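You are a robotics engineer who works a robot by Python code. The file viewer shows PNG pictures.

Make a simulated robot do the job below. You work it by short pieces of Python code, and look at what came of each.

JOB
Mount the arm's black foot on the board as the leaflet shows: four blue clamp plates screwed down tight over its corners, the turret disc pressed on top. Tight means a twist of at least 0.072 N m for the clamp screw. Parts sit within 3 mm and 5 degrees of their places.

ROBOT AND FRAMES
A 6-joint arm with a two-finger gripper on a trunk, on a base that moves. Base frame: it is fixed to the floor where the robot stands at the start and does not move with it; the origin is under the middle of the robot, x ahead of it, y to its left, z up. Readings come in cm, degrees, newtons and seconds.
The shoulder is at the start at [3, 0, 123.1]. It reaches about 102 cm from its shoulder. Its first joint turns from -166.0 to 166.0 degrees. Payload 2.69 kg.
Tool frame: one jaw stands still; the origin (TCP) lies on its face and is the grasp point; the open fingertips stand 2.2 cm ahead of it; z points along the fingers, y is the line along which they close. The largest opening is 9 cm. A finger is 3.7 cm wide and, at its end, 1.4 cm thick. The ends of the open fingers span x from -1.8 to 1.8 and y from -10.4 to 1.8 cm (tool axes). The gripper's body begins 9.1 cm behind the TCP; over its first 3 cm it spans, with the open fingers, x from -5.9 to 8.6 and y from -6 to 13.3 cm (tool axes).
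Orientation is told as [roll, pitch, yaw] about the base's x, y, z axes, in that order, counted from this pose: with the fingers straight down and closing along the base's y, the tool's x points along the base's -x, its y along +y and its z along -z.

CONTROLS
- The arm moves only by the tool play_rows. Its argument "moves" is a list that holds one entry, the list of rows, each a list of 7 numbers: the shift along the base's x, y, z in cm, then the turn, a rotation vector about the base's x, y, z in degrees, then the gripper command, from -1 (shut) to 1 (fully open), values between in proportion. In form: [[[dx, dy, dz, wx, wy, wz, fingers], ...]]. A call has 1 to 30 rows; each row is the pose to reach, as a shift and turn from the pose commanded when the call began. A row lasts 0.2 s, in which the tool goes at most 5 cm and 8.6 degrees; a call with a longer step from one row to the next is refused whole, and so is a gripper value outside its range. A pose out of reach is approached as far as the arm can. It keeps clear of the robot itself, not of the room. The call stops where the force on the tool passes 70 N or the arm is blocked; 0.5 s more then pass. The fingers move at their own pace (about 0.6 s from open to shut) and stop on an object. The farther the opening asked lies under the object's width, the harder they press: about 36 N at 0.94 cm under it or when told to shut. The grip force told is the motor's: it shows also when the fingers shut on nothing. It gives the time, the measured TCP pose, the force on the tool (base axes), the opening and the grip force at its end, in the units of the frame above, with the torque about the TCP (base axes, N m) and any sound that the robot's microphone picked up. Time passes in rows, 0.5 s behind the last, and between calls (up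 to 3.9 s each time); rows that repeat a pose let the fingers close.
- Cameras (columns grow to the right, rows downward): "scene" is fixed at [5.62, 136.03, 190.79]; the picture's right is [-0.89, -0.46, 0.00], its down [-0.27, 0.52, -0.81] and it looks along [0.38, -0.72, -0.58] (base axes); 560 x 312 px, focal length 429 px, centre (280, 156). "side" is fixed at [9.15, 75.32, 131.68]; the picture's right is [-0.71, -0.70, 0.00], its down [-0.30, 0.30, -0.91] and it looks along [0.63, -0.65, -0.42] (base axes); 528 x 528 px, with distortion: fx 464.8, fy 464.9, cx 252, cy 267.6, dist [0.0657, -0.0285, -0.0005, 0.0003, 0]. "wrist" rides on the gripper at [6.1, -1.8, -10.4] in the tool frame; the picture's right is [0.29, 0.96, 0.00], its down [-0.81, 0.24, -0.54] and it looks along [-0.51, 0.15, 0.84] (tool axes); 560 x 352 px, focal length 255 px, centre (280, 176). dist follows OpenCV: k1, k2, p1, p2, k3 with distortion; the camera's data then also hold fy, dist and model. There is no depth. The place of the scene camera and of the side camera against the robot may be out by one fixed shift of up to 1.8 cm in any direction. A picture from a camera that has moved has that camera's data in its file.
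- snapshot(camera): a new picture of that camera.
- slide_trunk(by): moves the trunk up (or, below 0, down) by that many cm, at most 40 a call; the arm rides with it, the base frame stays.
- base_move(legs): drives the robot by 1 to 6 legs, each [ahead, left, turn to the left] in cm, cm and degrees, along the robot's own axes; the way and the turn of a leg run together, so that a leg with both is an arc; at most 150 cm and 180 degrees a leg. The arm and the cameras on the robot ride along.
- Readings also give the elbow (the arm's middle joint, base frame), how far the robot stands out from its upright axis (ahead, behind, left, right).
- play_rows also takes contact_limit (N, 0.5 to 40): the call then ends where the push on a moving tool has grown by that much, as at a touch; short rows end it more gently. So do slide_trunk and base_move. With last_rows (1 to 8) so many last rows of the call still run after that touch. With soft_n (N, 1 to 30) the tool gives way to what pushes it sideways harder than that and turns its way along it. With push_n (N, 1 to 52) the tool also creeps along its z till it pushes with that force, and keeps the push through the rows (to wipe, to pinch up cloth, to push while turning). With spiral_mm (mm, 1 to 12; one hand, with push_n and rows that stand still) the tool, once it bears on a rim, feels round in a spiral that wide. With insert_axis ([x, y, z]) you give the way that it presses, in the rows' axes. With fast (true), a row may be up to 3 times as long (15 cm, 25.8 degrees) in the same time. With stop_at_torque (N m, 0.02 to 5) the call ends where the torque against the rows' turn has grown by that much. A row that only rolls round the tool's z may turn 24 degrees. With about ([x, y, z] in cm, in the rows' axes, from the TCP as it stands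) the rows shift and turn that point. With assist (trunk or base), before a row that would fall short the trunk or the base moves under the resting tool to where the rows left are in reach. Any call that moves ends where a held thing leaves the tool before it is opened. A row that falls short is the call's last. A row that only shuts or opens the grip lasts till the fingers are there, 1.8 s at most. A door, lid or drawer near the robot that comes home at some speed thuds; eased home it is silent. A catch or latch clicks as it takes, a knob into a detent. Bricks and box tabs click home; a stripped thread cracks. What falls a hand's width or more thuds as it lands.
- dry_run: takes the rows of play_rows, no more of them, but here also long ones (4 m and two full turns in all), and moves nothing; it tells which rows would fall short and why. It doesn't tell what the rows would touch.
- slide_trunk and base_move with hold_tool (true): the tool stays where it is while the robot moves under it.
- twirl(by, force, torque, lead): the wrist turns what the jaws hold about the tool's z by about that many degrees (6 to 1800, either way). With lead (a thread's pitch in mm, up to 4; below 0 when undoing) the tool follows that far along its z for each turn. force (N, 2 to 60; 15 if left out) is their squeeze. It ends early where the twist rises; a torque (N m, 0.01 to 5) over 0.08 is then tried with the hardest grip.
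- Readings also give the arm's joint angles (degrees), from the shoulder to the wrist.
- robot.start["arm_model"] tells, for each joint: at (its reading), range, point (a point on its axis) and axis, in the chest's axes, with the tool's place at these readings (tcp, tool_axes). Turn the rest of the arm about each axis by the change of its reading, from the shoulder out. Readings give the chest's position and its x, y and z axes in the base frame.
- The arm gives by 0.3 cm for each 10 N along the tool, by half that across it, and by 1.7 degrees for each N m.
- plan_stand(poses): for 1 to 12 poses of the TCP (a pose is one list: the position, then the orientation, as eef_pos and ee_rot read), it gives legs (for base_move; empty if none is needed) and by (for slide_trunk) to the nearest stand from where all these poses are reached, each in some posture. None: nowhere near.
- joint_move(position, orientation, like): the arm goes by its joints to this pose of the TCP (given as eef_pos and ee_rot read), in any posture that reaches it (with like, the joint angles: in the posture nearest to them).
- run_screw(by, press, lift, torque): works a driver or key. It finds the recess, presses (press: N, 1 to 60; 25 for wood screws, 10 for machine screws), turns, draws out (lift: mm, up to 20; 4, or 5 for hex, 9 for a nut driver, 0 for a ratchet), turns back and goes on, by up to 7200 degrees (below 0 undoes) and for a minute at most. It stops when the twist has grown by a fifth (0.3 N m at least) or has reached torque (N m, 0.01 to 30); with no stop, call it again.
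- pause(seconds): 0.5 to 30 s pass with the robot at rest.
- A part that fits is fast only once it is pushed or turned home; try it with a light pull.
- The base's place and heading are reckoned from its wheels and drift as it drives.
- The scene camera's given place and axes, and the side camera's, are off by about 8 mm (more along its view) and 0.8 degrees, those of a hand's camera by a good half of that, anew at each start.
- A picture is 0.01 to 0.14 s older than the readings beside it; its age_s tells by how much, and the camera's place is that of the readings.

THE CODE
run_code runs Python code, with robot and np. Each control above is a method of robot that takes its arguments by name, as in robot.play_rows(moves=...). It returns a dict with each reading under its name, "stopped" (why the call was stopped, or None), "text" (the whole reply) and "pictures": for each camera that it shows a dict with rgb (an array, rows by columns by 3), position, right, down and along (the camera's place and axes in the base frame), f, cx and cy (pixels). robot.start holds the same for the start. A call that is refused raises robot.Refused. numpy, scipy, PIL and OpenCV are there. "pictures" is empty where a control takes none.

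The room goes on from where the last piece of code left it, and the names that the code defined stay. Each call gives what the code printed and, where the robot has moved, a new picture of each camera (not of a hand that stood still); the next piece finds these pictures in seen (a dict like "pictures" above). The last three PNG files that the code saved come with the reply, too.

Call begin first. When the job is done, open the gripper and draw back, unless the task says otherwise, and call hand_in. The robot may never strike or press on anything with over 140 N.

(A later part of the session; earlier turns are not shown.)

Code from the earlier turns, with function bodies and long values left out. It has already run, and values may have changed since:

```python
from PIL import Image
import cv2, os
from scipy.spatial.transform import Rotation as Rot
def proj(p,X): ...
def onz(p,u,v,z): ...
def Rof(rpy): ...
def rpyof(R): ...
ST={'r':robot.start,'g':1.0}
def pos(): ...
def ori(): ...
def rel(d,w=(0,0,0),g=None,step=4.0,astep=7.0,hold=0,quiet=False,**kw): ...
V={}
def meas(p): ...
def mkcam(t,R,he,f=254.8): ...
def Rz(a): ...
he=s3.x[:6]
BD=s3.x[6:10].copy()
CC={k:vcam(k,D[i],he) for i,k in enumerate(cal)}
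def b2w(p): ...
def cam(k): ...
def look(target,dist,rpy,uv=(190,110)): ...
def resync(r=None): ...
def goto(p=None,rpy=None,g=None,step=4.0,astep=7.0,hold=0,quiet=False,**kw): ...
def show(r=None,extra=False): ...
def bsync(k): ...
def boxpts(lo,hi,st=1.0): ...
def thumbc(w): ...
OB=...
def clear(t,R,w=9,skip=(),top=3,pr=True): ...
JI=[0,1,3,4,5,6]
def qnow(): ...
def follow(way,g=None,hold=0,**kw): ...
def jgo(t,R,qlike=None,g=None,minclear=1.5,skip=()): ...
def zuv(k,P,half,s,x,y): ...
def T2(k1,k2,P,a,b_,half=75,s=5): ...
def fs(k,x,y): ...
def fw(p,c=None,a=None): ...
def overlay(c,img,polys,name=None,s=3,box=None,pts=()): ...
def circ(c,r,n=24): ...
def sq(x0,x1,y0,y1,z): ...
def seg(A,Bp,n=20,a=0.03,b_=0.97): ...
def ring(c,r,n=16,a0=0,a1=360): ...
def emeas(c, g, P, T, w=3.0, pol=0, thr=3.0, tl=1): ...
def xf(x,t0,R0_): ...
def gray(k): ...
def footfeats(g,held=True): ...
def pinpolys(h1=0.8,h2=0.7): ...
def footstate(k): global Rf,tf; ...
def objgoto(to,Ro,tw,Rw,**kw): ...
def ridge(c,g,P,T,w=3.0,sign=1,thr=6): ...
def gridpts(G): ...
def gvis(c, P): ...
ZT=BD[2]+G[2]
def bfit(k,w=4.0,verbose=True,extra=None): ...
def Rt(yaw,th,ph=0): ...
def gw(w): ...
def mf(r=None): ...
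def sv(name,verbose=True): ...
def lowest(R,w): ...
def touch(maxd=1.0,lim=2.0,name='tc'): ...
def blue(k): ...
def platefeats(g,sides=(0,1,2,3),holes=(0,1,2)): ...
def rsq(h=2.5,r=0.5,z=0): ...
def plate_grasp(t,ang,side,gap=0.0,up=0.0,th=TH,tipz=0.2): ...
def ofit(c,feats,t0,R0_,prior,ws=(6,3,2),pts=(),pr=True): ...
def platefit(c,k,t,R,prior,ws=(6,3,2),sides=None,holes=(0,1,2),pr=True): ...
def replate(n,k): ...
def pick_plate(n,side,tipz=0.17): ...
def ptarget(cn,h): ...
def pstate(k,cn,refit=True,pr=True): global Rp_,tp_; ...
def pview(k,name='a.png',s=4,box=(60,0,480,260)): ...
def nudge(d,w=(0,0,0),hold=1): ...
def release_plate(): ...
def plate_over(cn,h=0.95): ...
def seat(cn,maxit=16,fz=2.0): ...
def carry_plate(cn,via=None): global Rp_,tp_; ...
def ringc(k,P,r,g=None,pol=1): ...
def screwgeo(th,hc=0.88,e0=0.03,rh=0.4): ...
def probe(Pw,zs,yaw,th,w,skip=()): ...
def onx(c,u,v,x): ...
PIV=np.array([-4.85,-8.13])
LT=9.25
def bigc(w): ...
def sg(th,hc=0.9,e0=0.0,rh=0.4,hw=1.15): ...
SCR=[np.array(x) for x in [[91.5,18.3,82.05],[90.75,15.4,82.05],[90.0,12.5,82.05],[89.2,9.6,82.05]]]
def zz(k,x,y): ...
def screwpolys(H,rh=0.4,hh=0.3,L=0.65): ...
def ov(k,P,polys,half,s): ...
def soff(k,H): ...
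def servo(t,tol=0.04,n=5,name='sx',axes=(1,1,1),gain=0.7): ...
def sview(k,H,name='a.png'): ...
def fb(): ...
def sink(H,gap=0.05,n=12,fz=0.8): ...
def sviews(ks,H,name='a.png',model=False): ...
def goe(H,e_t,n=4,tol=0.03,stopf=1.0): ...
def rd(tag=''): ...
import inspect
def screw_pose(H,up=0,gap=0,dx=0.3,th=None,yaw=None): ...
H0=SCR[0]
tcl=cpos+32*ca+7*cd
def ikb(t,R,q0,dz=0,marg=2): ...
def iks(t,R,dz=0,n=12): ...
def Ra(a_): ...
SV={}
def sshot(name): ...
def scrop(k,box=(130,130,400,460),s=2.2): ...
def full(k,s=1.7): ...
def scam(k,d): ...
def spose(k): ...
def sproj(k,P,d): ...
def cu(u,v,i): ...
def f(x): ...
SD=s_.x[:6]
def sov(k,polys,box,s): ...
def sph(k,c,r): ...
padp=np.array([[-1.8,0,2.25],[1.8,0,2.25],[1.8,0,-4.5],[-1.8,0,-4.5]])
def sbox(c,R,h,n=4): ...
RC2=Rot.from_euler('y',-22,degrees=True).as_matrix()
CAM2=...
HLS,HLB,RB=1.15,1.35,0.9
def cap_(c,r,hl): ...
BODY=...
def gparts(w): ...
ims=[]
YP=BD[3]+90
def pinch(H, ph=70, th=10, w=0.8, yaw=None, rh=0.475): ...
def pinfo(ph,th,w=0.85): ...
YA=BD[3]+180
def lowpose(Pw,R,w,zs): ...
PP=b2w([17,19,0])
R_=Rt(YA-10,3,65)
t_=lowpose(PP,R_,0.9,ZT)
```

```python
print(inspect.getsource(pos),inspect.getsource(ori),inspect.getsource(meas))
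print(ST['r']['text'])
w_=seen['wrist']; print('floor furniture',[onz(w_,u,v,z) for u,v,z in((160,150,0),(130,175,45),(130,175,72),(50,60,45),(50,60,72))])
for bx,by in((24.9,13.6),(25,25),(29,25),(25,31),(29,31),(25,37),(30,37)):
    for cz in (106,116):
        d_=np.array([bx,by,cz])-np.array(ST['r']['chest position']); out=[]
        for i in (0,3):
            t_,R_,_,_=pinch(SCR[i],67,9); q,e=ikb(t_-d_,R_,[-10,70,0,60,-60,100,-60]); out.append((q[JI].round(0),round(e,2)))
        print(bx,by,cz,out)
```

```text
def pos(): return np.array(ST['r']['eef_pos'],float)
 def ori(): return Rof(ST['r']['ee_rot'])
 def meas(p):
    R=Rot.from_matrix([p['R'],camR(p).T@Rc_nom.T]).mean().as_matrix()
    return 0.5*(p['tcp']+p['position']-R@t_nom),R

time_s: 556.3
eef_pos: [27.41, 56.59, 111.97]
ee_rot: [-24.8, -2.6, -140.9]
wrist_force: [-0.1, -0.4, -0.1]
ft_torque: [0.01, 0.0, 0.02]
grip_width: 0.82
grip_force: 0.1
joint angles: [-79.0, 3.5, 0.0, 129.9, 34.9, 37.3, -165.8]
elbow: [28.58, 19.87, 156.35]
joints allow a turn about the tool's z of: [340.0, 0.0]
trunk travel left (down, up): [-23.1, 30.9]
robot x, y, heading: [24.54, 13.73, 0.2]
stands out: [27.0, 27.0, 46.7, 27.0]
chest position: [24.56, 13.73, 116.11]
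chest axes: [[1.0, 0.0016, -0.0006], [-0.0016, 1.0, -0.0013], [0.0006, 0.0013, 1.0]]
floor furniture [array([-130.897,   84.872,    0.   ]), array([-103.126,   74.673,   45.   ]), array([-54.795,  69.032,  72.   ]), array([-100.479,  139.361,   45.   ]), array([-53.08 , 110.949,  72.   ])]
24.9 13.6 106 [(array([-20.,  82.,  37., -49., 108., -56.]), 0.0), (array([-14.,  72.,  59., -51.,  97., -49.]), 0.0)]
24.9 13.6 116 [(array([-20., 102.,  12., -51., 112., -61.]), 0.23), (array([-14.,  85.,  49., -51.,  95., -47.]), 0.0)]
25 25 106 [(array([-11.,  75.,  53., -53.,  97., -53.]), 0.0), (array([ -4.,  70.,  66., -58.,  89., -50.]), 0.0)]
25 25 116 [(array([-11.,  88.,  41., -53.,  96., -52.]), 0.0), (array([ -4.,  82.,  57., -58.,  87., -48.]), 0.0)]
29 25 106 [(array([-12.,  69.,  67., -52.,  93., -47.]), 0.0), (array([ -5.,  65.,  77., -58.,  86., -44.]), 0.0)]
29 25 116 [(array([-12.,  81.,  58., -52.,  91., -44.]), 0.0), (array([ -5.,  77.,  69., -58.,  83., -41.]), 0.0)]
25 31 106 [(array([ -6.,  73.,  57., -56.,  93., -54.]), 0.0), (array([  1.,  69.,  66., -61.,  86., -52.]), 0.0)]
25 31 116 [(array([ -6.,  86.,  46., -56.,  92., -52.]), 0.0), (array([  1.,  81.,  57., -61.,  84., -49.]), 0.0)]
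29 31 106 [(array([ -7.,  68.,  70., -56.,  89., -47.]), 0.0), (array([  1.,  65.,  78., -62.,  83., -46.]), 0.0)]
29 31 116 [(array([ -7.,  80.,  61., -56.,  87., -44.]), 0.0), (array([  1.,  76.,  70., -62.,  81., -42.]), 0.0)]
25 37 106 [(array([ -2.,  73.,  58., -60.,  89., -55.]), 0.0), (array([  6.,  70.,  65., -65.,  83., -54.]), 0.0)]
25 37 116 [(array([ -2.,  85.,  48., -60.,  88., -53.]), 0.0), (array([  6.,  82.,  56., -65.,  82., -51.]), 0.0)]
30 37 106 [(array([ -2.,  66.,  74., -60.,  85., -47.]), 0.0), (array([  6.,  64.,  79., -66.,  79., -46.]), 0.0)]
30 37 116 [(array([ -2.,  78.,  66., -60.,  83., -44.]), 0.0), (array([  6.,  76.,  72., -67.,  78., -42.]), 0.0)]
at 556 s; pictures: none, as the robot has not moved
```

```python
for k in ('b0','b1','b2','a0','a1','a2','pv3'): print(k,V[k]['tcp'],rpyof(V[k]['R']),V[k].get('q'))
Rv=Rt(YA-45,0,30); tv=look(b2w([2,0,0]),26,rpyof(Rv),uv=(230,90)); print(tv,iks(tv,Rv)); clear(tv,Rv,9)
```

```text
b0 [68.34 27.09 95.79] [-0.1  0.   0. ] None
b1 [72.05 33.9  91.89] [  0.1   0.  -16.1] None
b2 [75.09 33.02 91.95] [  0.   -0.2 -14.9] [-22.2, 30.4, 0.0, 109.7, -0.2, 39.5, 37.2]
a0 [83.7  26.1  93.83] [  -0.1   -0.4 -105. ] [-12.5, 35.3, 0.0, 96.5, -0.4, 48.2, 118.1]
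a1 [75.92 34.45 94.08] [  0.1   0.3 -14.5] [-23.1, 29.7, 0.0, 106.5, 0.4, 43.7, 37.3]
a2 [67.58 26.36 94.17] [-0.1  0.1 74.8] [-17.7, 18.7, 0.0, 125.8, -0.3, 35.2, -56.8]
pv3 [73.87 32.73 91.03] [   6.5   -0.2 -105.1] [-24.2, 28.4, 0.0, 116.0, -8.2, 31.0, 136.3]
[69.782 28.978 95.408] [array([-34.714,  32.508,   0.   , 122.449, -50.676,  39.848, -41.207]), array([-34.691,  32.517,   0.   , 122.431, 129.318, -39.843, 138.771])]
clear [(7.21, 'fix', 'foot'), (8.16, 'fix', 'shaft'), (9.79, 'fix', 'pNL')]
at 556 s; pictures: none, as the robot has not moved
```

```python
class Framed:
    """passes calls on to the robot and re-expresses poses in my board-anchored frame after base moves"""
    def __init__(s,r): s.r=r; s.R=np.eye(3); s.t=np.zeros(3); s.Refused=r.Refused; s.start=r.start
    def fix(s,r):
        r=dict(r)
        if 'eef_pos' in r: r['eef_pos']=list(np.round(s.R@np.array(r['eef_pos'])+s.t,3).tolist()); r['ee_rot']=np.round(rpyof(s.R@Rof(r['ee_rot'])),3).tolist()
        if 'chest position' in r: r['chest position']=(s.R@np.array(r['chest position'])+s.t).tolist(); r['chest axes']=(np.array(r['chest axes'])@s.R.T).tolist()
        if 'wrist' in r.get('pictures',{}):
            r['pictures']=dict(r['pictures']); p=dict(r['pictures']['wrist']); p['position']=s.R@np.array(p['position'])+s.t
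            for k in('right','down','along'): p[k]=s.R@np.array(p[k])
            r['pictures']['wrist']=p
        return r
    def play_rows(s,moves,**kw):
        rows=[[*map(float,s.R.T@np.array(x[:3])),*map(float,s.R.T@np.array(x[3:6])),float(x[6])] for x in moves[0]]
        return s.fix(s.r.play_rows(moves=[rows],**kw))
    def __getattr__(s,n): return lambda **kw: s.fix(getattr(s.r,n)(**kw))
robot0=robot; RB_=Framed(robot0); robot=RB_
print(rpyof(Rof([27,0.3,-105.1])))
goto(tcl,Ra(60),quiet=True)
jgo(tv+[0,0,3],Rv,[-34.7,32.5,0,122.4,-50.7,39.8,-41],g=1,minclear=4); goto(tv+[0,0,3],Rv,hold=2); sv('r0')
Image.fromarray(V['r0']['rgb']).resize((1120,704),Image.BICUBIC).save('a.png')
```

```text
[  27.     0.3 -105.1]
q [ -79.2    3.5    0.   129.9   34.9   37.2 -111.5] -> [-35.103  28.484   0.    122.852 -47.682  42.669 -45.006] err 0.0 n 16 clear 9.94
t 562.8 pos [70.07, 28.93, 98.39] rot [0.3, 29.9, 119.8] F [-0.6, -0.1, -0.4] T [0.01, -0.02, -0.01] w 9.01 gf 0.0 stop None
   | mean force: [-0.1, 0.26, -0.18]
bfit r0 [ 0.013 -0.049 -0.046 -0.069  0.165  0.092] n 100 85 mad 0.17 true-cmd [ 0.245 -0.167 -0.039] [-0.109  0.452 -0.208]
at 563 s; pictures: scene, wrist, side, a.png
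```

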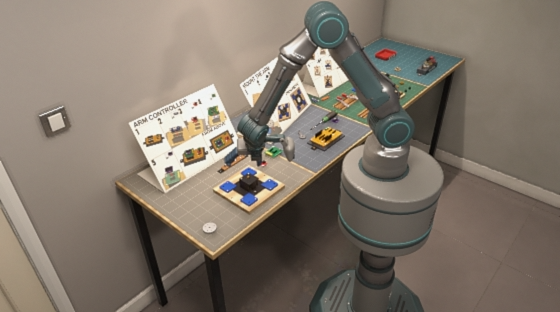

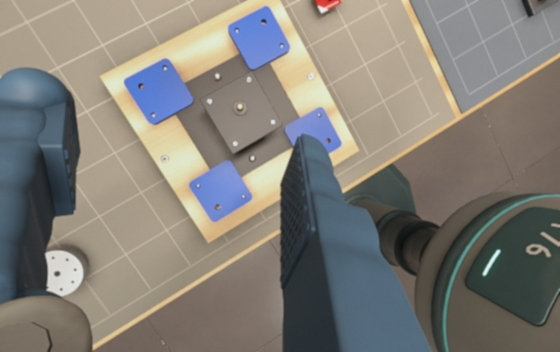

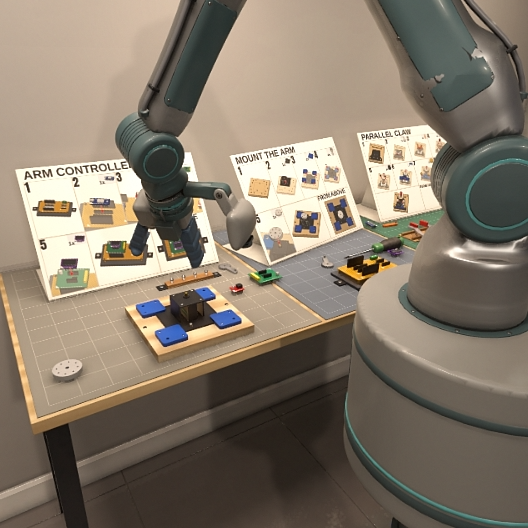

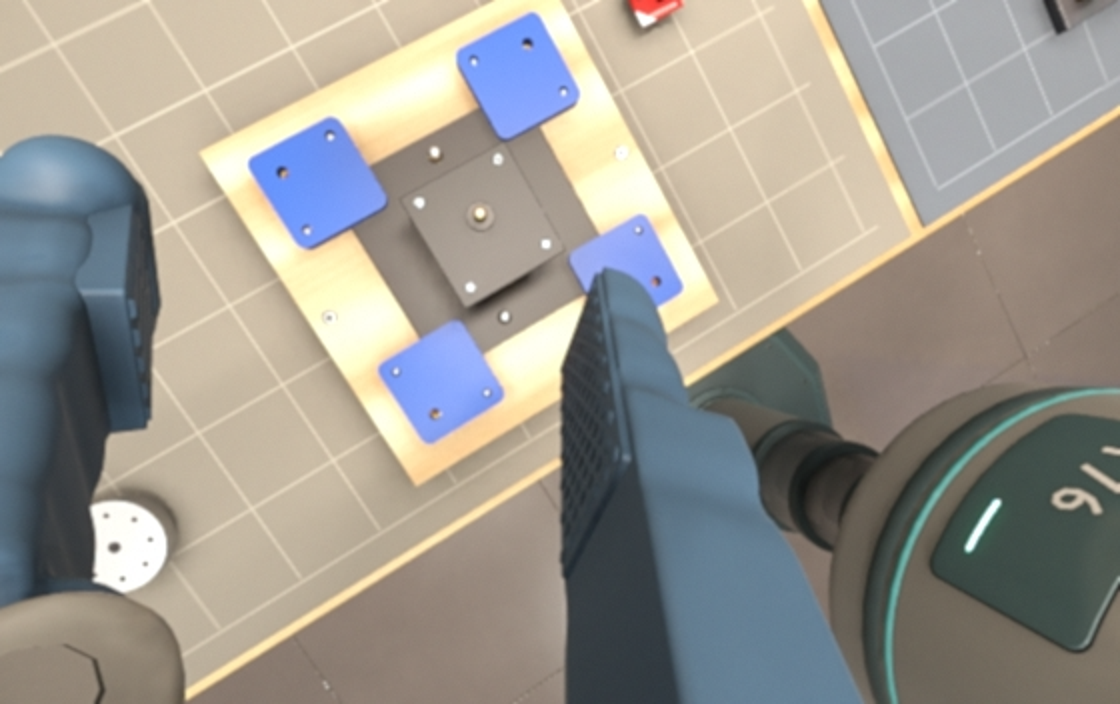

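```python
print(type(robot)); robot=RB_
def shot(name):
    pic=dict(robot.snapshot(camera='wrist')['pictures']['wrist']); r=ST['r']
    pic['tcp']=pos(); pic['R']=ori(); pic['w']=r['grip_width']; pic['cp']=ST['cp'].copy(); pic['cR']=ST['cR'].copy(); pic['q']=r['joint angles']; V[name]=pic; CC.pop(name,None); return pic
def reframe(dx,dy,dyaw,about):
    Q=Rz(dyaw); about=np.array([about[0],about[1],0.]); tt=about-Q@about+[dx,dy,0]
    RB_.R=Q@RB_.R; RB_.t=Q@RB_.t+tt
    r=robot.pause(seconds=0.5); ST['r']=r; resync(r)
def coarse(k):
    img=V[k]['rgb'].astype(float); bl=((img[...,2]-img[...,0])>60)&(img[...,2]>150)
    n_,lab,stt,cen=cv2.connectedComponentsWithStats(bl.astype(np.uint8)); out=[]
    for cx_,cy_ in((5.8,5.8),(5.8,-5.8),(-5.8,5.8),(-5.8,-5.8)):
        P=b2w([cx_,cy_,0.7]); u=proj(cam(k),P)[0]; j=np.linalg.norm(cen[1:]-u,axis=1)+1e3*(stt[1:,4]<800); j=j.argmin()+1
        out.append(np.r_[P[:2],(P-onz(cam(k),cen[j][0]+.5,cen[j][1]+.5,P[2]))[:2],stt[j,4]])
    return np.array(out)
print(coarse('r0'))
r=robot.base_move(legs=[[3,12,0]],hold_tool=True); resync(r); show(extra=True); shot('r1'); print(coarse('r1'))
```

```text
<class '__main__.Robot'>
[[  82.716   30.3     -0.05     0.021 2598.   ]
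 [  79.695   19.1     -0.073   -0.032 2284.   ]
 [  71.516   33.321   -0.056    0.01  2113.   ]
 [  68.495   22.121   -0.364    0.585 1207.   ]]
t 566.1 pos [70.01, 28.29, 98.45] rot [0.3, 29.7, 119.6] F [0.0, 0.4, -0.4] T [-0.03, 0.02, 0.01] w 9.01 gf 0.0 stop None
   | time_s: 566.1
   | eef_pos: [70.01, 28.29, 98.45]
   | ee_rot: [0.3, 29.7, 119.6]
   | wrist_force: [0.0, 0.4, -0.4]
   | ft_torque: [-0.03, 0.02, 0.01]
   | grip_width: 9.01
   | grip_force: 0.0
   | joint angles: [-21.8, 21.5, 0.0, 136.8, -62.3, 33.9, -41.4]
   | elbow: [47.96, 32.35, 152.6]
   | trunk travel left (down, up): [-23.0, 31.0]
   | robot x, y, heading: [27.39, 24.96, -0.2]
   | stands out: [52.6, 27.0, 27.0, 27.0]
   | chest position: [27.92, 25.47, 116.04]
   | chest axes: [[1.0, -0.0025, -0.0022], [0.0025, 1.0, -0.0006], [0.0022, 0.0006, 1.0]]
[[  82.716   30.3     -0.091    0.275 2573.   ]
 [  79.695   19.1     -0.111    0.202 2257.   ]
 [  71.516   33.321   -0.108    0.254 2081.   ]
 [  68.495   22.121   -0.467    0.83  1110.   ]]
at 566 s; pictures: scene, wrist, side
```

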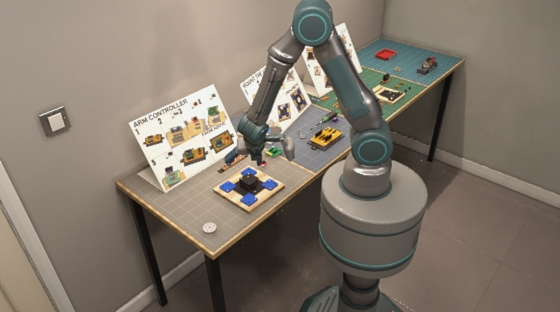

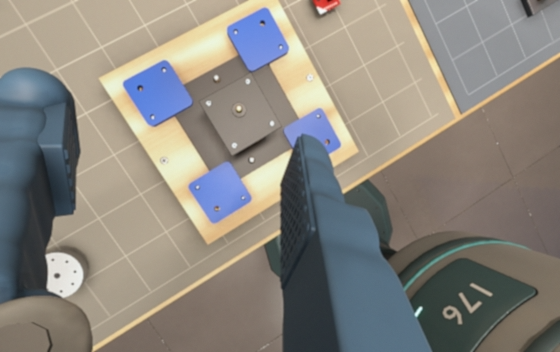

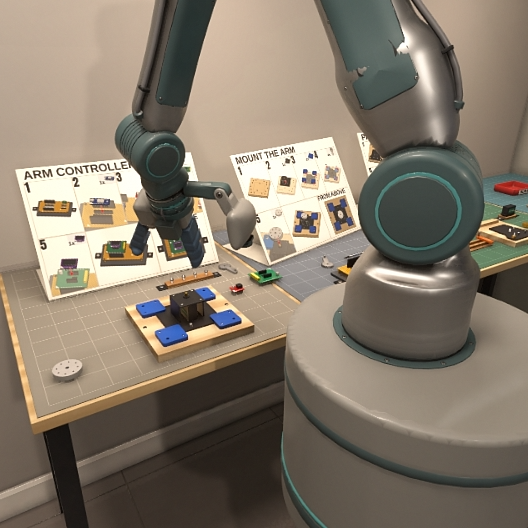

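```python
import types
chg=[]
for n_,f_ in list(globals().items()):
    if isinstance(f_,types.FunctionType) and f_.__globals__ is globals() and 'robot' in f_.__code__.co_names:
        f_.__code__=f_.__code__.replace(co_names=tuple('RB_' if x=='robot' else x for x in f_.__code__.co_names)); chg.append(n_)
print(chg)
reframe(-0.04,0.24,0,BD)
def fine(ks,apply=True):
    A=[];b=[]
    for k in ks:
        t,R=meas(V[k]); c0=mkcam(t,R,he); c1=CC[k]
        for P in b2w(np.array([[5,5,0],[5,-5,0],[-5,5,0],[-5,-5,0.]])):
            u=proj(c1,P)[0]; Q=onz(c0,u[0],u[1],P[2]); e=P-Q; rr=Q-BD[:3]
            A+=[[1,0,-rr[1]*np.pi/180],[0,1,rr[0]*np.pi/180]]; b+=[e[0],e[1]]
    x=np.linalg.lstsq(np.array(A),np.array(b),rcond=None)[0]; print('fine',x,'rms',np.std(np.array(A)@x-b).round(3))
    if apply: reframe(*x,BD)
sv('r2')
ks=['r2']
for i,(yaw,ph) in enumerate(((YA-80,25),(YA-110,15))):
    Rv=Rt(yaw,0,ph); tv=look(b2w([3,0,0]),26,rpyof(Rv),uv=(230,110)); jgo(tv,Rv,None,minclear=4); goto(tv,Rv,hold=2,quiet=True); sv('r%d'%(3+i)); ks.append('r%d'%(3+i))
fine(ks); sv('r5'); print(qnow())
```

```text
['play', 'snap', 'view', 'sv', 'rd', 'sshot', 'shot', 'reframe']
bfit r2 [ 0.03   0.03   0.042 -0.132  0.137  0.045] n 101 82 mad 0.11 true-cmd [ 0.103  0.113 -0.079] [-0.215  0.053  0.06 ]
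q [-21.8  21.5   0.  136.8 -62.2  33.9 -41.4] -> [-17.558  31.575   0.    119.166 -33.788  44.412 -39.833] err 0.0 n 6 clear 7.19
bfit r3 [ 0.048 -0.023  0.017 -0.072  0.127 -0.   ] n 92 108 mad 0.16 true-cmd [-0.05  -0.027  0.038] [-0.041 -0.021  0.046]
q [-17.6  31.4   0.  119.4 -34.   44.4 -39.6] -> [-10.096  31.506   0.    114.615 -14.857  45.326 -33.314] err 0.0 n 5 clear 7.25
bfit r4 [ 0.051 -0.047 -0.006 -0.042  0.073  0.049] n 76 81 mad 0.24 true-cmd [-0.028  0.185 -0.124] [-0.031  0.123  0.057]
fine [ 0.014 -0.037  0.037] rms 0.019
bfit r5 [ 0.037 -0.02  -0.011 -0.016  0.061  0.022] n 76 81 mad 0.25 true-cmd [-0.008 -0.038 -0.08 ] [-0.06  0.03  0.06]
[-10.4  31.6   0.  114.5 -14.8  45.4 -33.2]
at 572 s; pictures: scene, wrist, side
```

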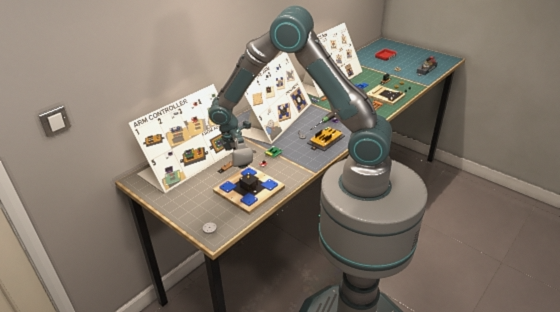

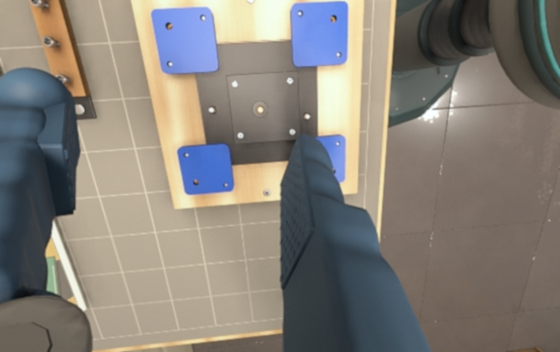

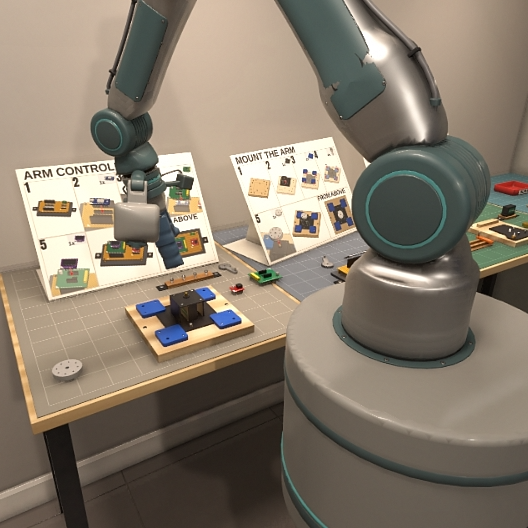

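```python
rel([0,0,12],g=gw(3.0),quiet=True); r=RB_.slide_trunk(by=-11); resync(r); show()
def support(k,zs,parts=('fix','thumb')):
    p=V[k]; R=p['Rt']; t=p['t']; w=p['w']
    return dict(corner=round((t+R@[-1.8,0.03,2.25])[2]-zs,3),small=round((t+R@np.r_[-HLS,thumbc(w)])[2]-0.7-zs,3),big=round((t+R@np.r_[-HLB,bigc(w)])[2]-RB-zs,3),
      tbox=round((t+gparts(w)['thumb'][:81]@R.T)[:,2].min()-zs,3))
PP=b2w([16,7,0]); R_=Rt(YP+12,12,65); t_=lowpose(PP,R_,3.0,ZT); clear(t_,R_,3.0,top=5); print(iks(t_,R_))
q_,e_=ikb(t_+[0,0,8],R_,[-12,70,0,70,-50,90,-45]); print(q_,e_)
jgo(t_+[0,0,8],R_,q_,minclear=3); goto(t_+[0,0,3],R_,step=1.5,hold=2); sv('tc0'); print(support('tc0',ZT))
```

```text
t 575.3 pos [75.562, 29.153, 97.79] rot [-0.1, 14.8, 54.937] F [0.2, 0.3, -0.6] T [-0.03, -0.02, 0.02] w 2.97 gf 0.1 stop None
clear [(0.0, 'thumb', 'table'), (0.17, 'fix', 'board'), (0.77, 'fix', 'table'), (1.61, 'fix', 'pFL'), (2.54, 'body', 'table')]
[array([-21.984,  65.734,   0.   ,  71.899, -51.631,  90.285, -48.686]), array([-21.964,  65.749,   0.   ,  71.87 , 128.351, -90.281, 131.29 ])]
[-21.975  57.691   0.     74.606 -51.778  93.589 -52.879] 4.3489237752756456e-07
q [-10.2  20.1   0.  109.7 -12.   61.1 -38. ] -> [-22.236  57.178   0.     75.28  -51.673  93.642 -52.461] err 0.0 n 11 clear 5.89
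t 579.6 pos [89.222, 29.262, 86.35] rot [26.6, 63.0, 110.937] F [-0.8, 1.1, 0.0] T [-0.01, 0.0, -0.02] w 2.97 gf 0.0 stop None
   | mean force: [-0.03, -0.28, -0.38]
bfit tc0 [-0.089  0.026 -0.024 -0.022  0.096 -0.071] n 9 58 mad 0.08 true-cmd [-0.059  0.038 -0.167] [-0.474 -0.107 -0.081]
{'corner': np.float64(3.611), 'small': np.float64(3.218), 'big': np.float64(2.849), 'tbox': np.float64(3.069)}
at 580 s; pictures: scene, wrist, side
```

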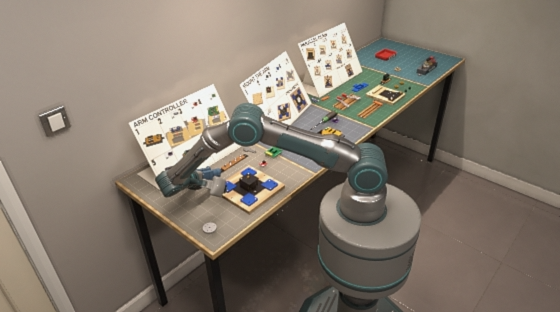

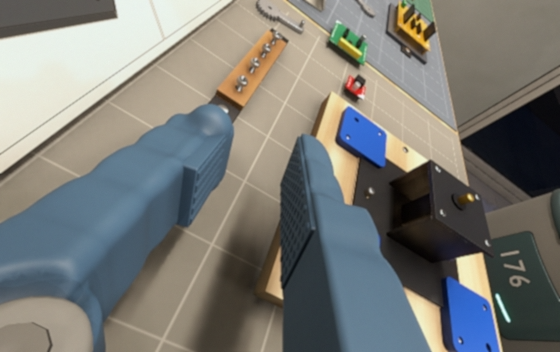

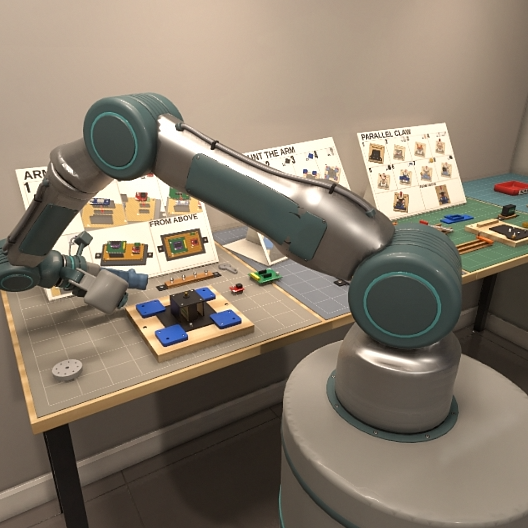

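```python
PP=b2w([17.5,7,0]); t_=lowpose(PP,R_,3.0,ZT); clear(t_,R_,3.0,top=5)
goto(t_+[0,0,3],R_,quiet=True); goto(t_+[0,0,1.2],R_,step=0.6,quiet=True,hold=1); sv('tc0'); goto(t_+[0,0,0.5],R_,step=0.3,quiet=True,hold=1); sv('tc0'); print(support('tc0',ZT),mf())
touch(1.2,2.0); print(support('tc',ZT))
for i in range(2):
    nudge([0,0,-0.05],hold=4); sv('tc',False); print(support('tc',ZT),mf(),ST['r']['ft_torque'],ST['r']['grip_width'])
    if mf()[2]>2.5: break
rel([0,0,1.0],step=0.5,quiet=True)
```

```text
clear [(0.0, 'thumb', 'table'), (0.77, 'fix', 'table'), (1.61, 'fix', 'board'), (2.54, 'body', 'table'), (3.09, 'fix', 'pFL')]
bfit tc0 [-0.033 -0.001  0.044 -0.145  0.08   0.013] n 8 52 mad 0.07 true-cmd [ 0.047 -0.04   0.014] [-0.111  0.194 -0.083]
bfit tc0 [ 0.011  0.037  0.036 -0.083  0.031 -0.002] n 8 50 mad 0.09 true-cmd [-0.024  0.006  0.103] [ 0.038 -0.226 -0.111]
{'corner': np.float64(1.368), 'small': np.float64(0.989), 'big': np.float64(0.623), 'tbox': np.float64(0.844)} [ 0.7 -0.4  0.4]
touch True F [-0.54 -1.36  2.31] T [-0.05, -0.04, -0.08] w 2.94 z 83.03565154718929
{'corner': np.float64(0.339), 'small': np.float64(-0.029), 'big': np.float64(-0.396), 'tbox': np.float64(-0.175)}
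{'corner': np.float64(0.34), 'small': np.float64(-0.028), 'big': np.float64(-0.394), 'tbox': np.float64(-0.174)} [-0.74 -1.32  2.32] [-0.04, -0.03, -0.02] 2.94
{'corner': np.float64(0.341), 'small': np.float64(-0.032), 'big': np.float64(-0.399), 'tbox': np.float64(-0.18)} [-1.68 -2.12  3.53] [-0.11, -0.09, -0.09] 2.94
at 591 s; pictures: scene, wrist, side
```

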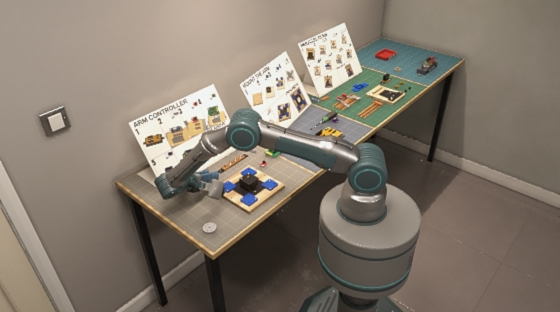

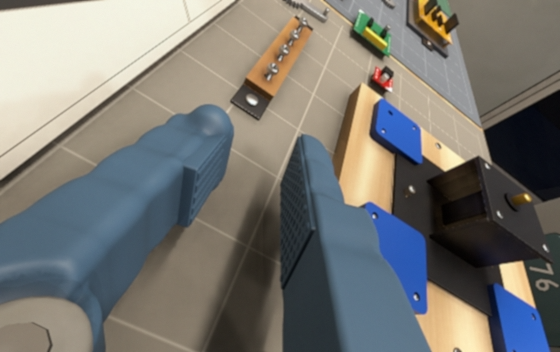

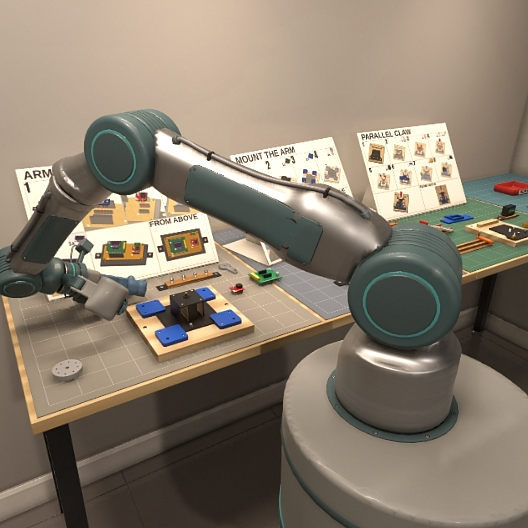

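```python
HLS,HLB,RB=1.13,0.9,0.93
def gparts(w):
    c=thumbc(w); b_=bigc(w); e=(c-PIV)/LT; n=np.array([e[1],-e[0]])
    th=np.array([[x,*(PIV+e*s_+n*o)] for x in(-1.7,0,1.7) for s_ in np.linspace(0,LT-0.9,9) for o in(-1.6,0,0.3)])
    return dict(fix=np.vstack([boxpts([-1.8,0,-9],[1.8,1.8,1.4],0.6),boxpts([-1.8,0.03,1.4],[1.8,0.8,2.25],0.4)]),thumb=np.vstack([th,cap_(c,0.7,HLS),cap_(b_,RB,HLB)]),
      body=BODY,wcam=boxpts([4,-4.5,-14.5],[8.6,1,-9.1],1.5),cam2=CAM2,wrist=np.vstack([boxpts([-4,-4,-22],[4,4,-18],2),boxpts([-5.5,-5.5,-31],[5.5,5.5,-22],2)]))
print(support('tc',ZT))
for ph in (66,68,70):
    for th in (9,11,13): pinfo(ph,th)
PH,TH=68,11
for i in range(4):
    t_,R_,_,_=pinch(SCR[i],PH,TH); clear(t_,R_,1.6,skip=('strip',),top=4)
t_,R_,u_,f_=pinch(SCR[0],PH,TH)
rel([0,0,3],quiet=True,g=gw(1.8))
jgo(t_+[0,0,4]+0.3*u_-1.5*f_,R_,None,minclear=1.5); goto(t_+[0,0,2.0]+0.3*u_-1.5*f_,R_,step=1,quiet=True,hold=2); sv('u0')
def hview(ks,Hs,name='a.png',box=(215,70,345,200),s=6,model=True):
    Image.fromarray(np.hstack([overlay(cam(k),V[k]['rgb'],sum([screwpolys(H,0.475,0.35,0.58) for H in Hs],[]) if model else [],None,s,box) for k in ks])).save(name)
hview(['u0'],SCR,'a.png',(200,20,360,190),6); hview(['u0'],SCR,'b.png',(200,20,360,190),6,False)
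```

```text
{'corner': np.float64(0.341), 'small': np.float64(-0.014), 'big': np.float64(-0.03), 'tbox': np.float64(0.116)}
ph 66 th 9 w 0.87 centre over rim 0.12 beta 10 big clr 0.40 (lean .15: 0.46) clear [(0.97, 'fix', 'table'), (1.28, 'thumb', 'table'), (1.52, 'cam2', 'pFL')]
ph 66 th 11 w 0.88 centre over rim 0.05 beta 5 big clr 0.33 (lean .15: 0.39) clear [(0.97, 'fix', 'table'), (1.2, 'thumb', 'table'), (1.84, 'cam2', 'pFL')]
ph 66 th 13 w 0.88 centre over rim -0.01 beta 0 big clr 0.25 (lean .15: 0.32) clear [(0.97, 'fix', 'table'), (1.08, 'thumb', 'table'), (2.01, 'thumb', 'leafL')]
ph 68 th 9 w 0.89 centre over rim 0.07 beta 6 big clr 0.35 (lean .15: 0.42) clear [(0.97, 'fix', 'table'), (1.12, 'cam2', 'pFL'), (1.23, 'thumb', 'table')]
ph 68 th 11 w 0.89 centre over rim 0.01 beta 1 big clr 0.28 (lean .15: 0.35) clear [(0.97, 'fix', 'table'), (1.14, 'thumb', 'table'), (1.44, 'cam2', 'pFL')]
ph 68 th 13 w 0.89 centre over rim -0.06 beta 0 big clr 0.21 (lean .15: 0.28) clear [(0.97, 'fix', 'table'), (1.02, 'thumb', 'table'), (1.74, 'cam2', 'pFL')]
ph 70 th 9 w 0.90 centre over rim 0.02 beta 2 big clr 0.31 (lean .15: 0.37) clear [(0.72, 'cam2', 'pFL'), (0.97, 'fix', 'table'), (1.17, 'cam2', 'board')]
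ph 70 th 11 w 0.90 centre over rim -0.04 beta 0 big clr 0.23 (lean .15: 0.31) clear [(0.97, 'fix', 'table'), (1.04, 'cam2', 'pFL'), (1.08, 'thumb', 'table')]
ph 70 th 13 w 0.90 centre over rim -0.11 beta 0 big clr 0.16 (lean .15: 0.24) clear [(0.95, 'thumb', 'table'), (0.97, 'fix', 'table'), (1.35, 'cam2', 'pFL')]
clear [(0.94, 'thumb', 'table'), (0.97, 'fix', 'table'), (1.44, 'cam2', 'pFL'), (1.92, 'cam2', 'board')]
clear [(0.94, 'thumb', 'table'), (0.97, 'fix', 'table'), (1.18, 'cam2', 'pFL'), (1.92, 'cam2', 'board')]
clear [(0.94, 'thumb', 'table'), (0.97, 'fix', 'table'), (1.18, 'cam2', 'pFL'), (1.61, 'cam2', 'foot')]
clear [(0.94, 'thumb', 'table'), (0.97, 'fix', 'table'), (1.54, 'cam2', 'foot'), (1.83, 'cam2', 'pFR')]
q [-21.4  62.5   0.   71.4 -52.1  91.7 -51.8] -> [-12.662  66.119   0.     64.371 -52.597  97.485 -52.483] err 0.0 n 3 clear 4.03
bfit u0 [-0.074  0.02  -0.08  -0.063  0.037 -0.052] n 28 45 mad 0.13 true-cmd [ 0.072  0.122 -0.21 ] [0.234 0.215 0.015]
at 594 s; pictures: scene, wrist, side, a.png, b.png
```

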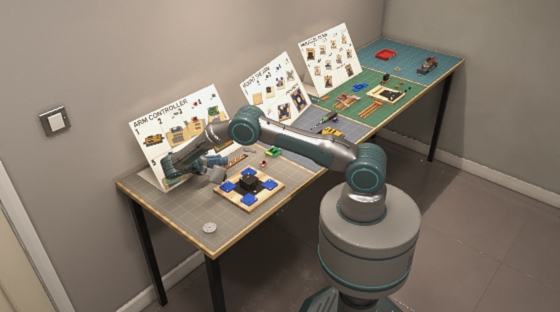

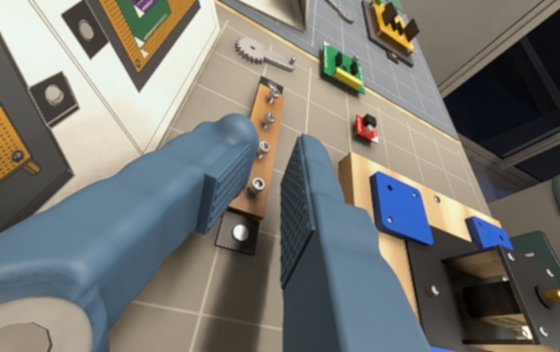

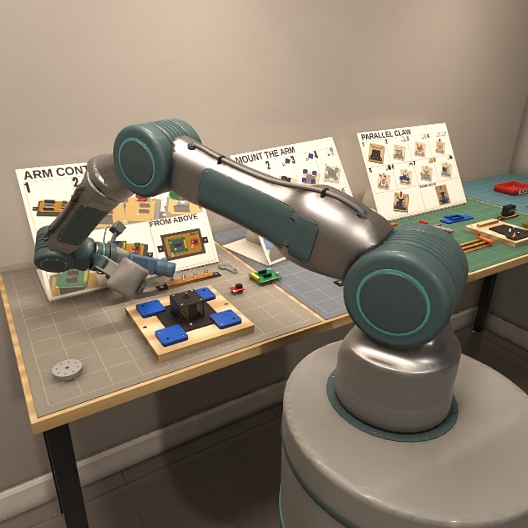

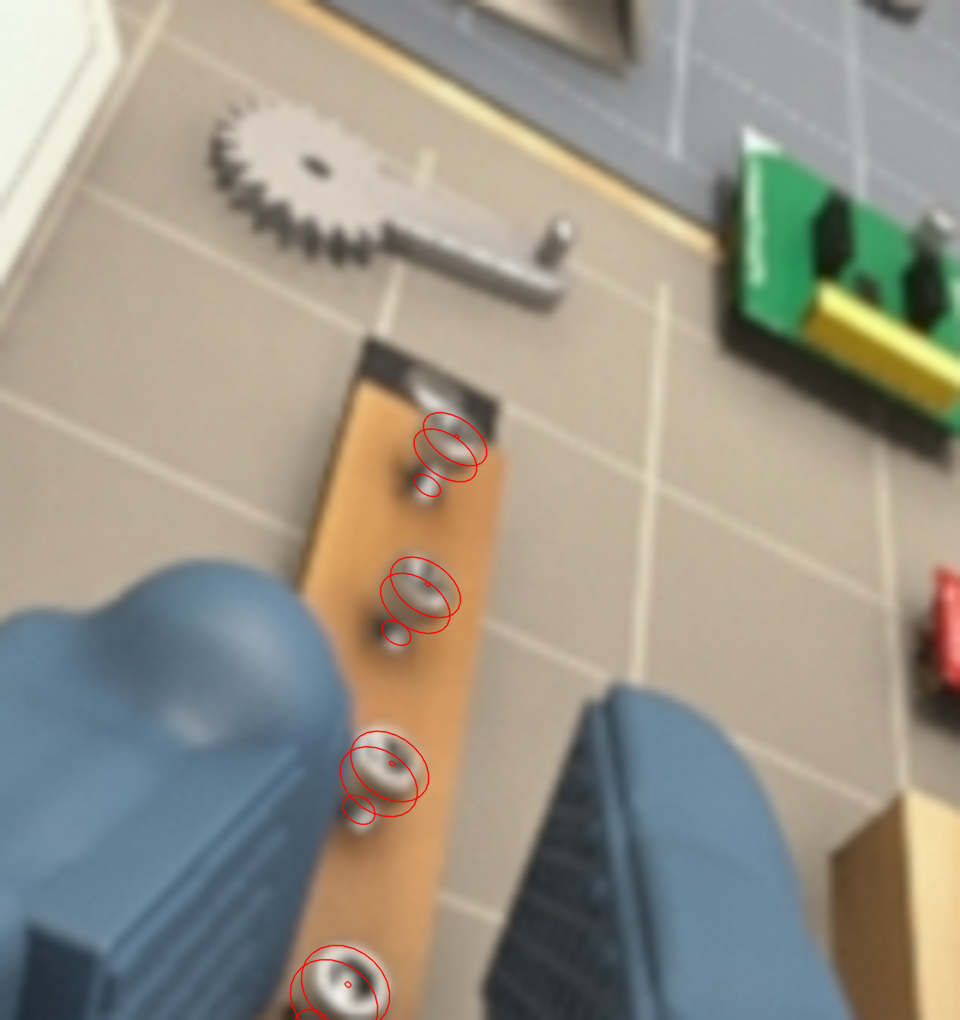

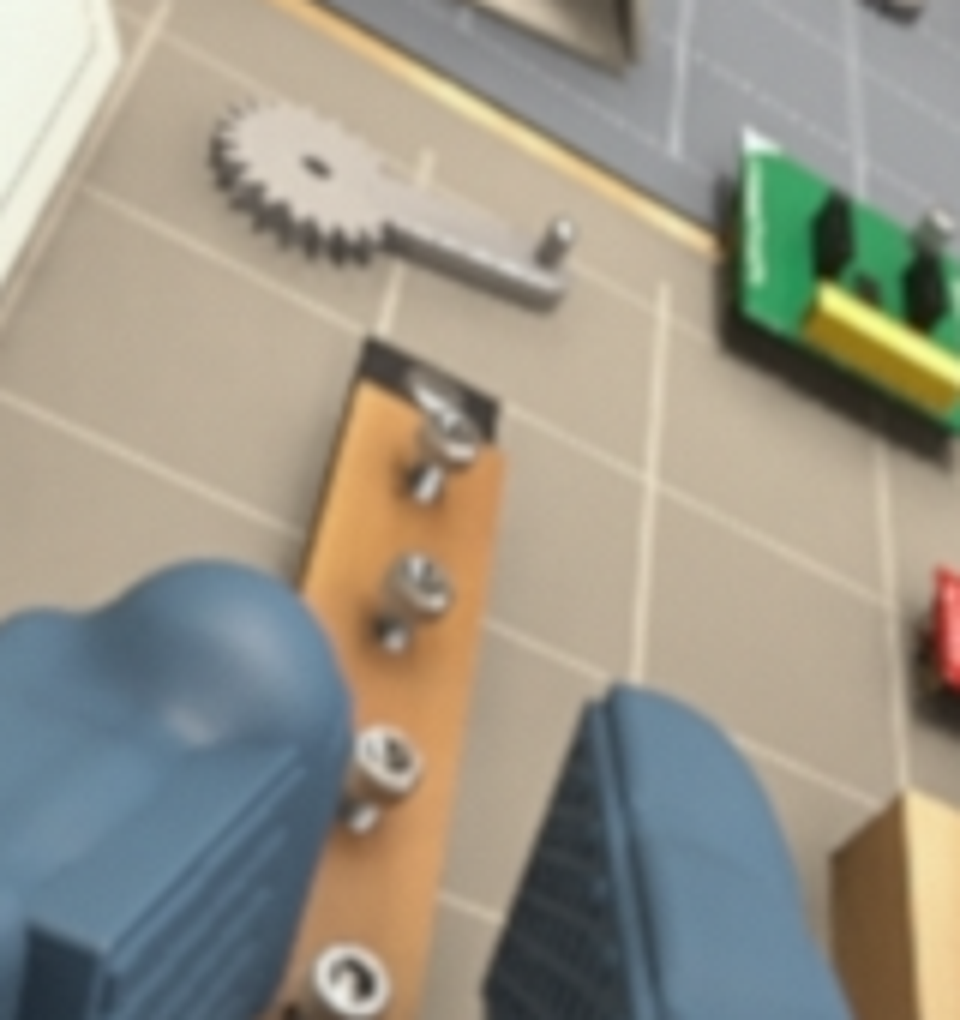

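```python
PN={}
def setp(H,ph=None,th=None,yaw=None):
    t,R,u,f=pinch(H,PH if ph is None else ph,TH if th is None else th,0.8,yaw); PN.update(t=t,R=R,B=np.array([u,f,[0,0,1.]]),H=np.array(H))
def perr(k='sx'): return PN['B']@(V[k]['t']-PN['t']),PN['B']@Rot.from_matrix(V[k]['Rt']@PN['R'].T).as_rotvec(degrees=True)
def pf(): return PN['B']@mf()
def pst(tag=''):
    e,a=perr(); print(tag,'e',e.round(3),'a',a.round(1),'F',pf().round(1),'w',ST['r']['grip_width'],'gf',ST['r']['grip_force'])
def pgo(e,step=0.5,hold=2,name='sx'):
    goto(PN['t']+np.array(e,float)@PN['B'],PN['R'],step=step,hold=hold,quiet=True); sv(name,False)
def pnudge(d,hold=3):
    nudge(np.array(d,float)@PN['B'],hold=hold); sv('sx',False)
def pservo(e_t,n=4,tol=(0.04,0.04,0.04),stopf=1.2,lim=0.15):
    for i in range(n):
        d=np.array(e_t)-perr()[0]
        if (abs(d)<tol).all(): break
        pnudge(np.clip(d*(0.8 if i==0 else 0.6),-lim,lim)); pst()
        if np.linalg.norm(pf())>stopf: break
def keep(n): V[n]=V['sx']; CC[n]=CC['sx']
setp(SCR[0])
pgo([0.4,0,1.5]); pst(); keep('u1'); pgo([0.4,0,0.8],step=0.25); pst(); pgo([0.4,0,0.35],step=0.15); pst(); keep('u2')
hview(['u1','u2'],SCR[:1],'a.png',(230,120,320,220),8); hview(['u1','u2'],SCR[:1],'b.png',(230,120,320,220),8,False)
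```

```text
e [0.432 0.095 1.645] a [0.2 0.  0. ] F [ 0.3  0.3 -0.4] w 1.75 gf 0.1
 e [ 0.38  -0.098  0.81 ] a [-0.   0.3  0. ] F [ 0.4 -0.3  0.4] w 1.75 gf 0.1
 e [0.473 0.054 0.334] a [-0.3 -0.1 -0. ] F [ 0.1  0.2 -0.2] w 1.75 gf 0.0
at 598 s; pictures: scene, wrist, side, a.png, b.png
```

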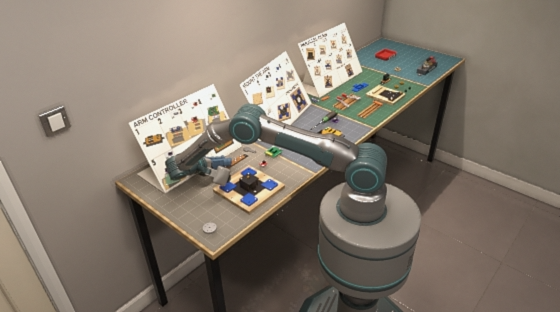

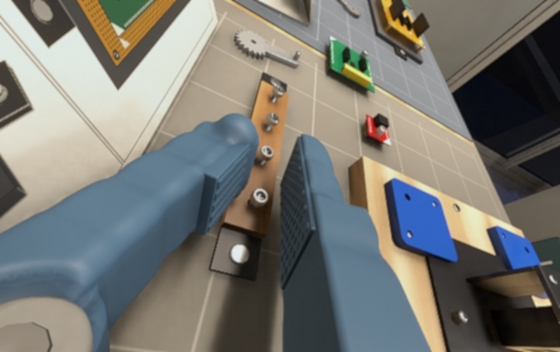

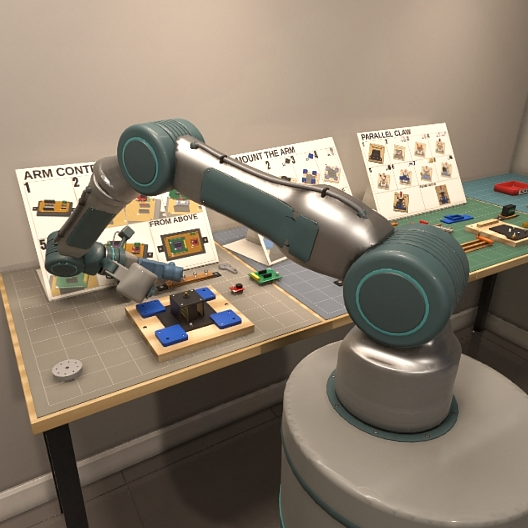

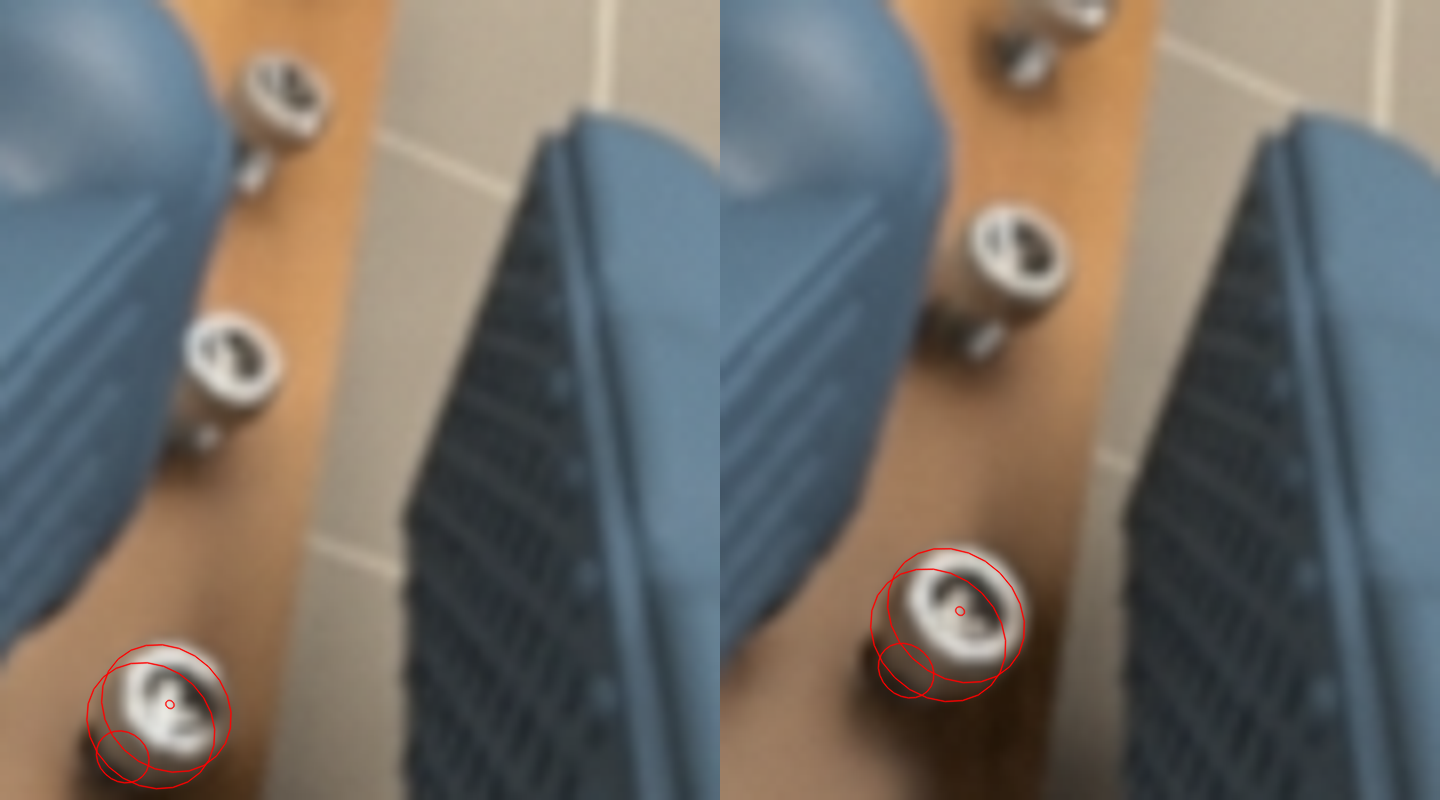

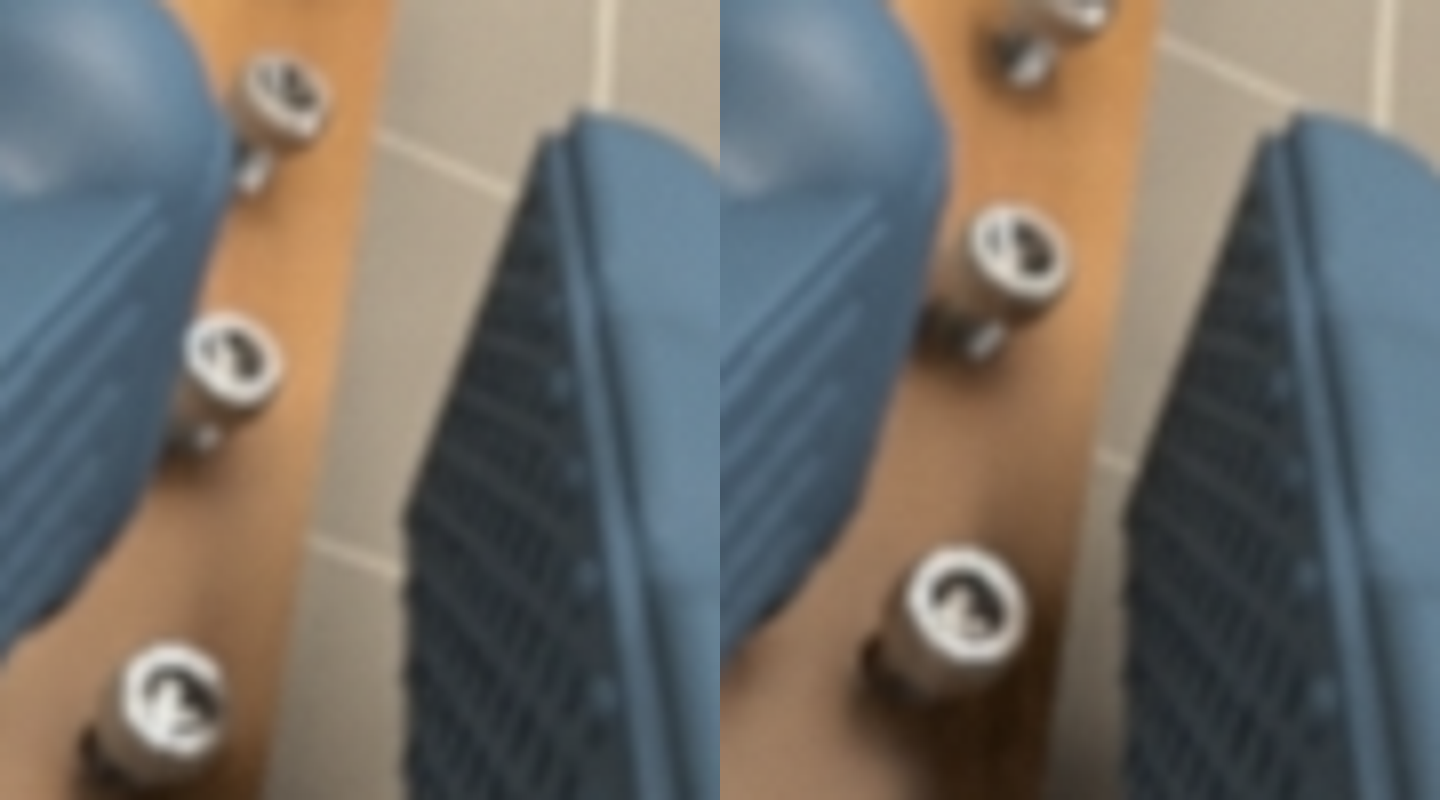

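```python
pservo([0.15,0.03,0.2],n=4,tol=(0.06,0.06,0.06))
for i in range(8):
    e=perr()[0]; pnudge([-0.4*(e[0]-0.05),-0.4*(e[1]-0.03),-0.06]); pst()
    if pf()[2]>0.8: break
keep('u3'); hview(['u3'],SCR[:1],'a.png',(230,130,320,230),8)
```

```text
e [0.213 0.073 0.207] a [-0.4 -0.   0. ] F [ 0.5 -0.2  0. ] w 1.75 gf 0.1
 e [ 0.231 -0.028  0.257] a [-0.4 -0.1  0. ] F [-0.1 -0.  -0.2] w 1.75 gf 0.1
 e [0.223 0.108 0.213] a [-0.4 -0.1  0. ] F [-0.2  0.3  0. ] w 1.75 gf 0.1
 e [0.134 0.024 0.179] a [-0.4 -0.1  0. ] F [ 0.   0.3 -0.3] w 1.75 gf 0.0
 e [0.118 0.011 0.146] a [-0.4 -0.1  0. ] F [-0.2  0.1 -0.2] w 1.75 gf 0.0
 e [ 0.102 -0.008  0.119] a [-0.4 -0.1  0. ] F [-0.2  0.1 -0.1] w 1.75 gf 0.1
 e [0.141 0.037 0.05 ] a [-0.4 -0.1  0. ] F [0.1 0.1 0.3] w 1.75 gf 0.1
 e [ 0.045 -0.037 -0.103] a [-0.3 -0.1 -0. ] F [-0.1 -0.4  0. ] w 1.75 gf 0.0
 e [ 0.032  0.074 -0.106] a [-0.4 -0.1  0. ] F [0.5 0.1 0.1] w 1.75 gf 0.0
 e [ 0.029  0.072 -0.112] a [-0.4 -0.1 -0. ] F [0.2 0.2 0. ] w 1.75 gf 0.0
 e [ 0.019  0.077 -0.262] a [-0.3 -0.1 -0. ] F [ 0.1  0.1 -0.1] w 1.75 gf 0.0
 e [ 0.021  0.077 -0.259] a [-0.4 -0.1 -0. ] F [-0.2  0.2  0.5] w 1.75 gf 0.0
at 608 s; pictures: scene, wrist, side, a.png
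```

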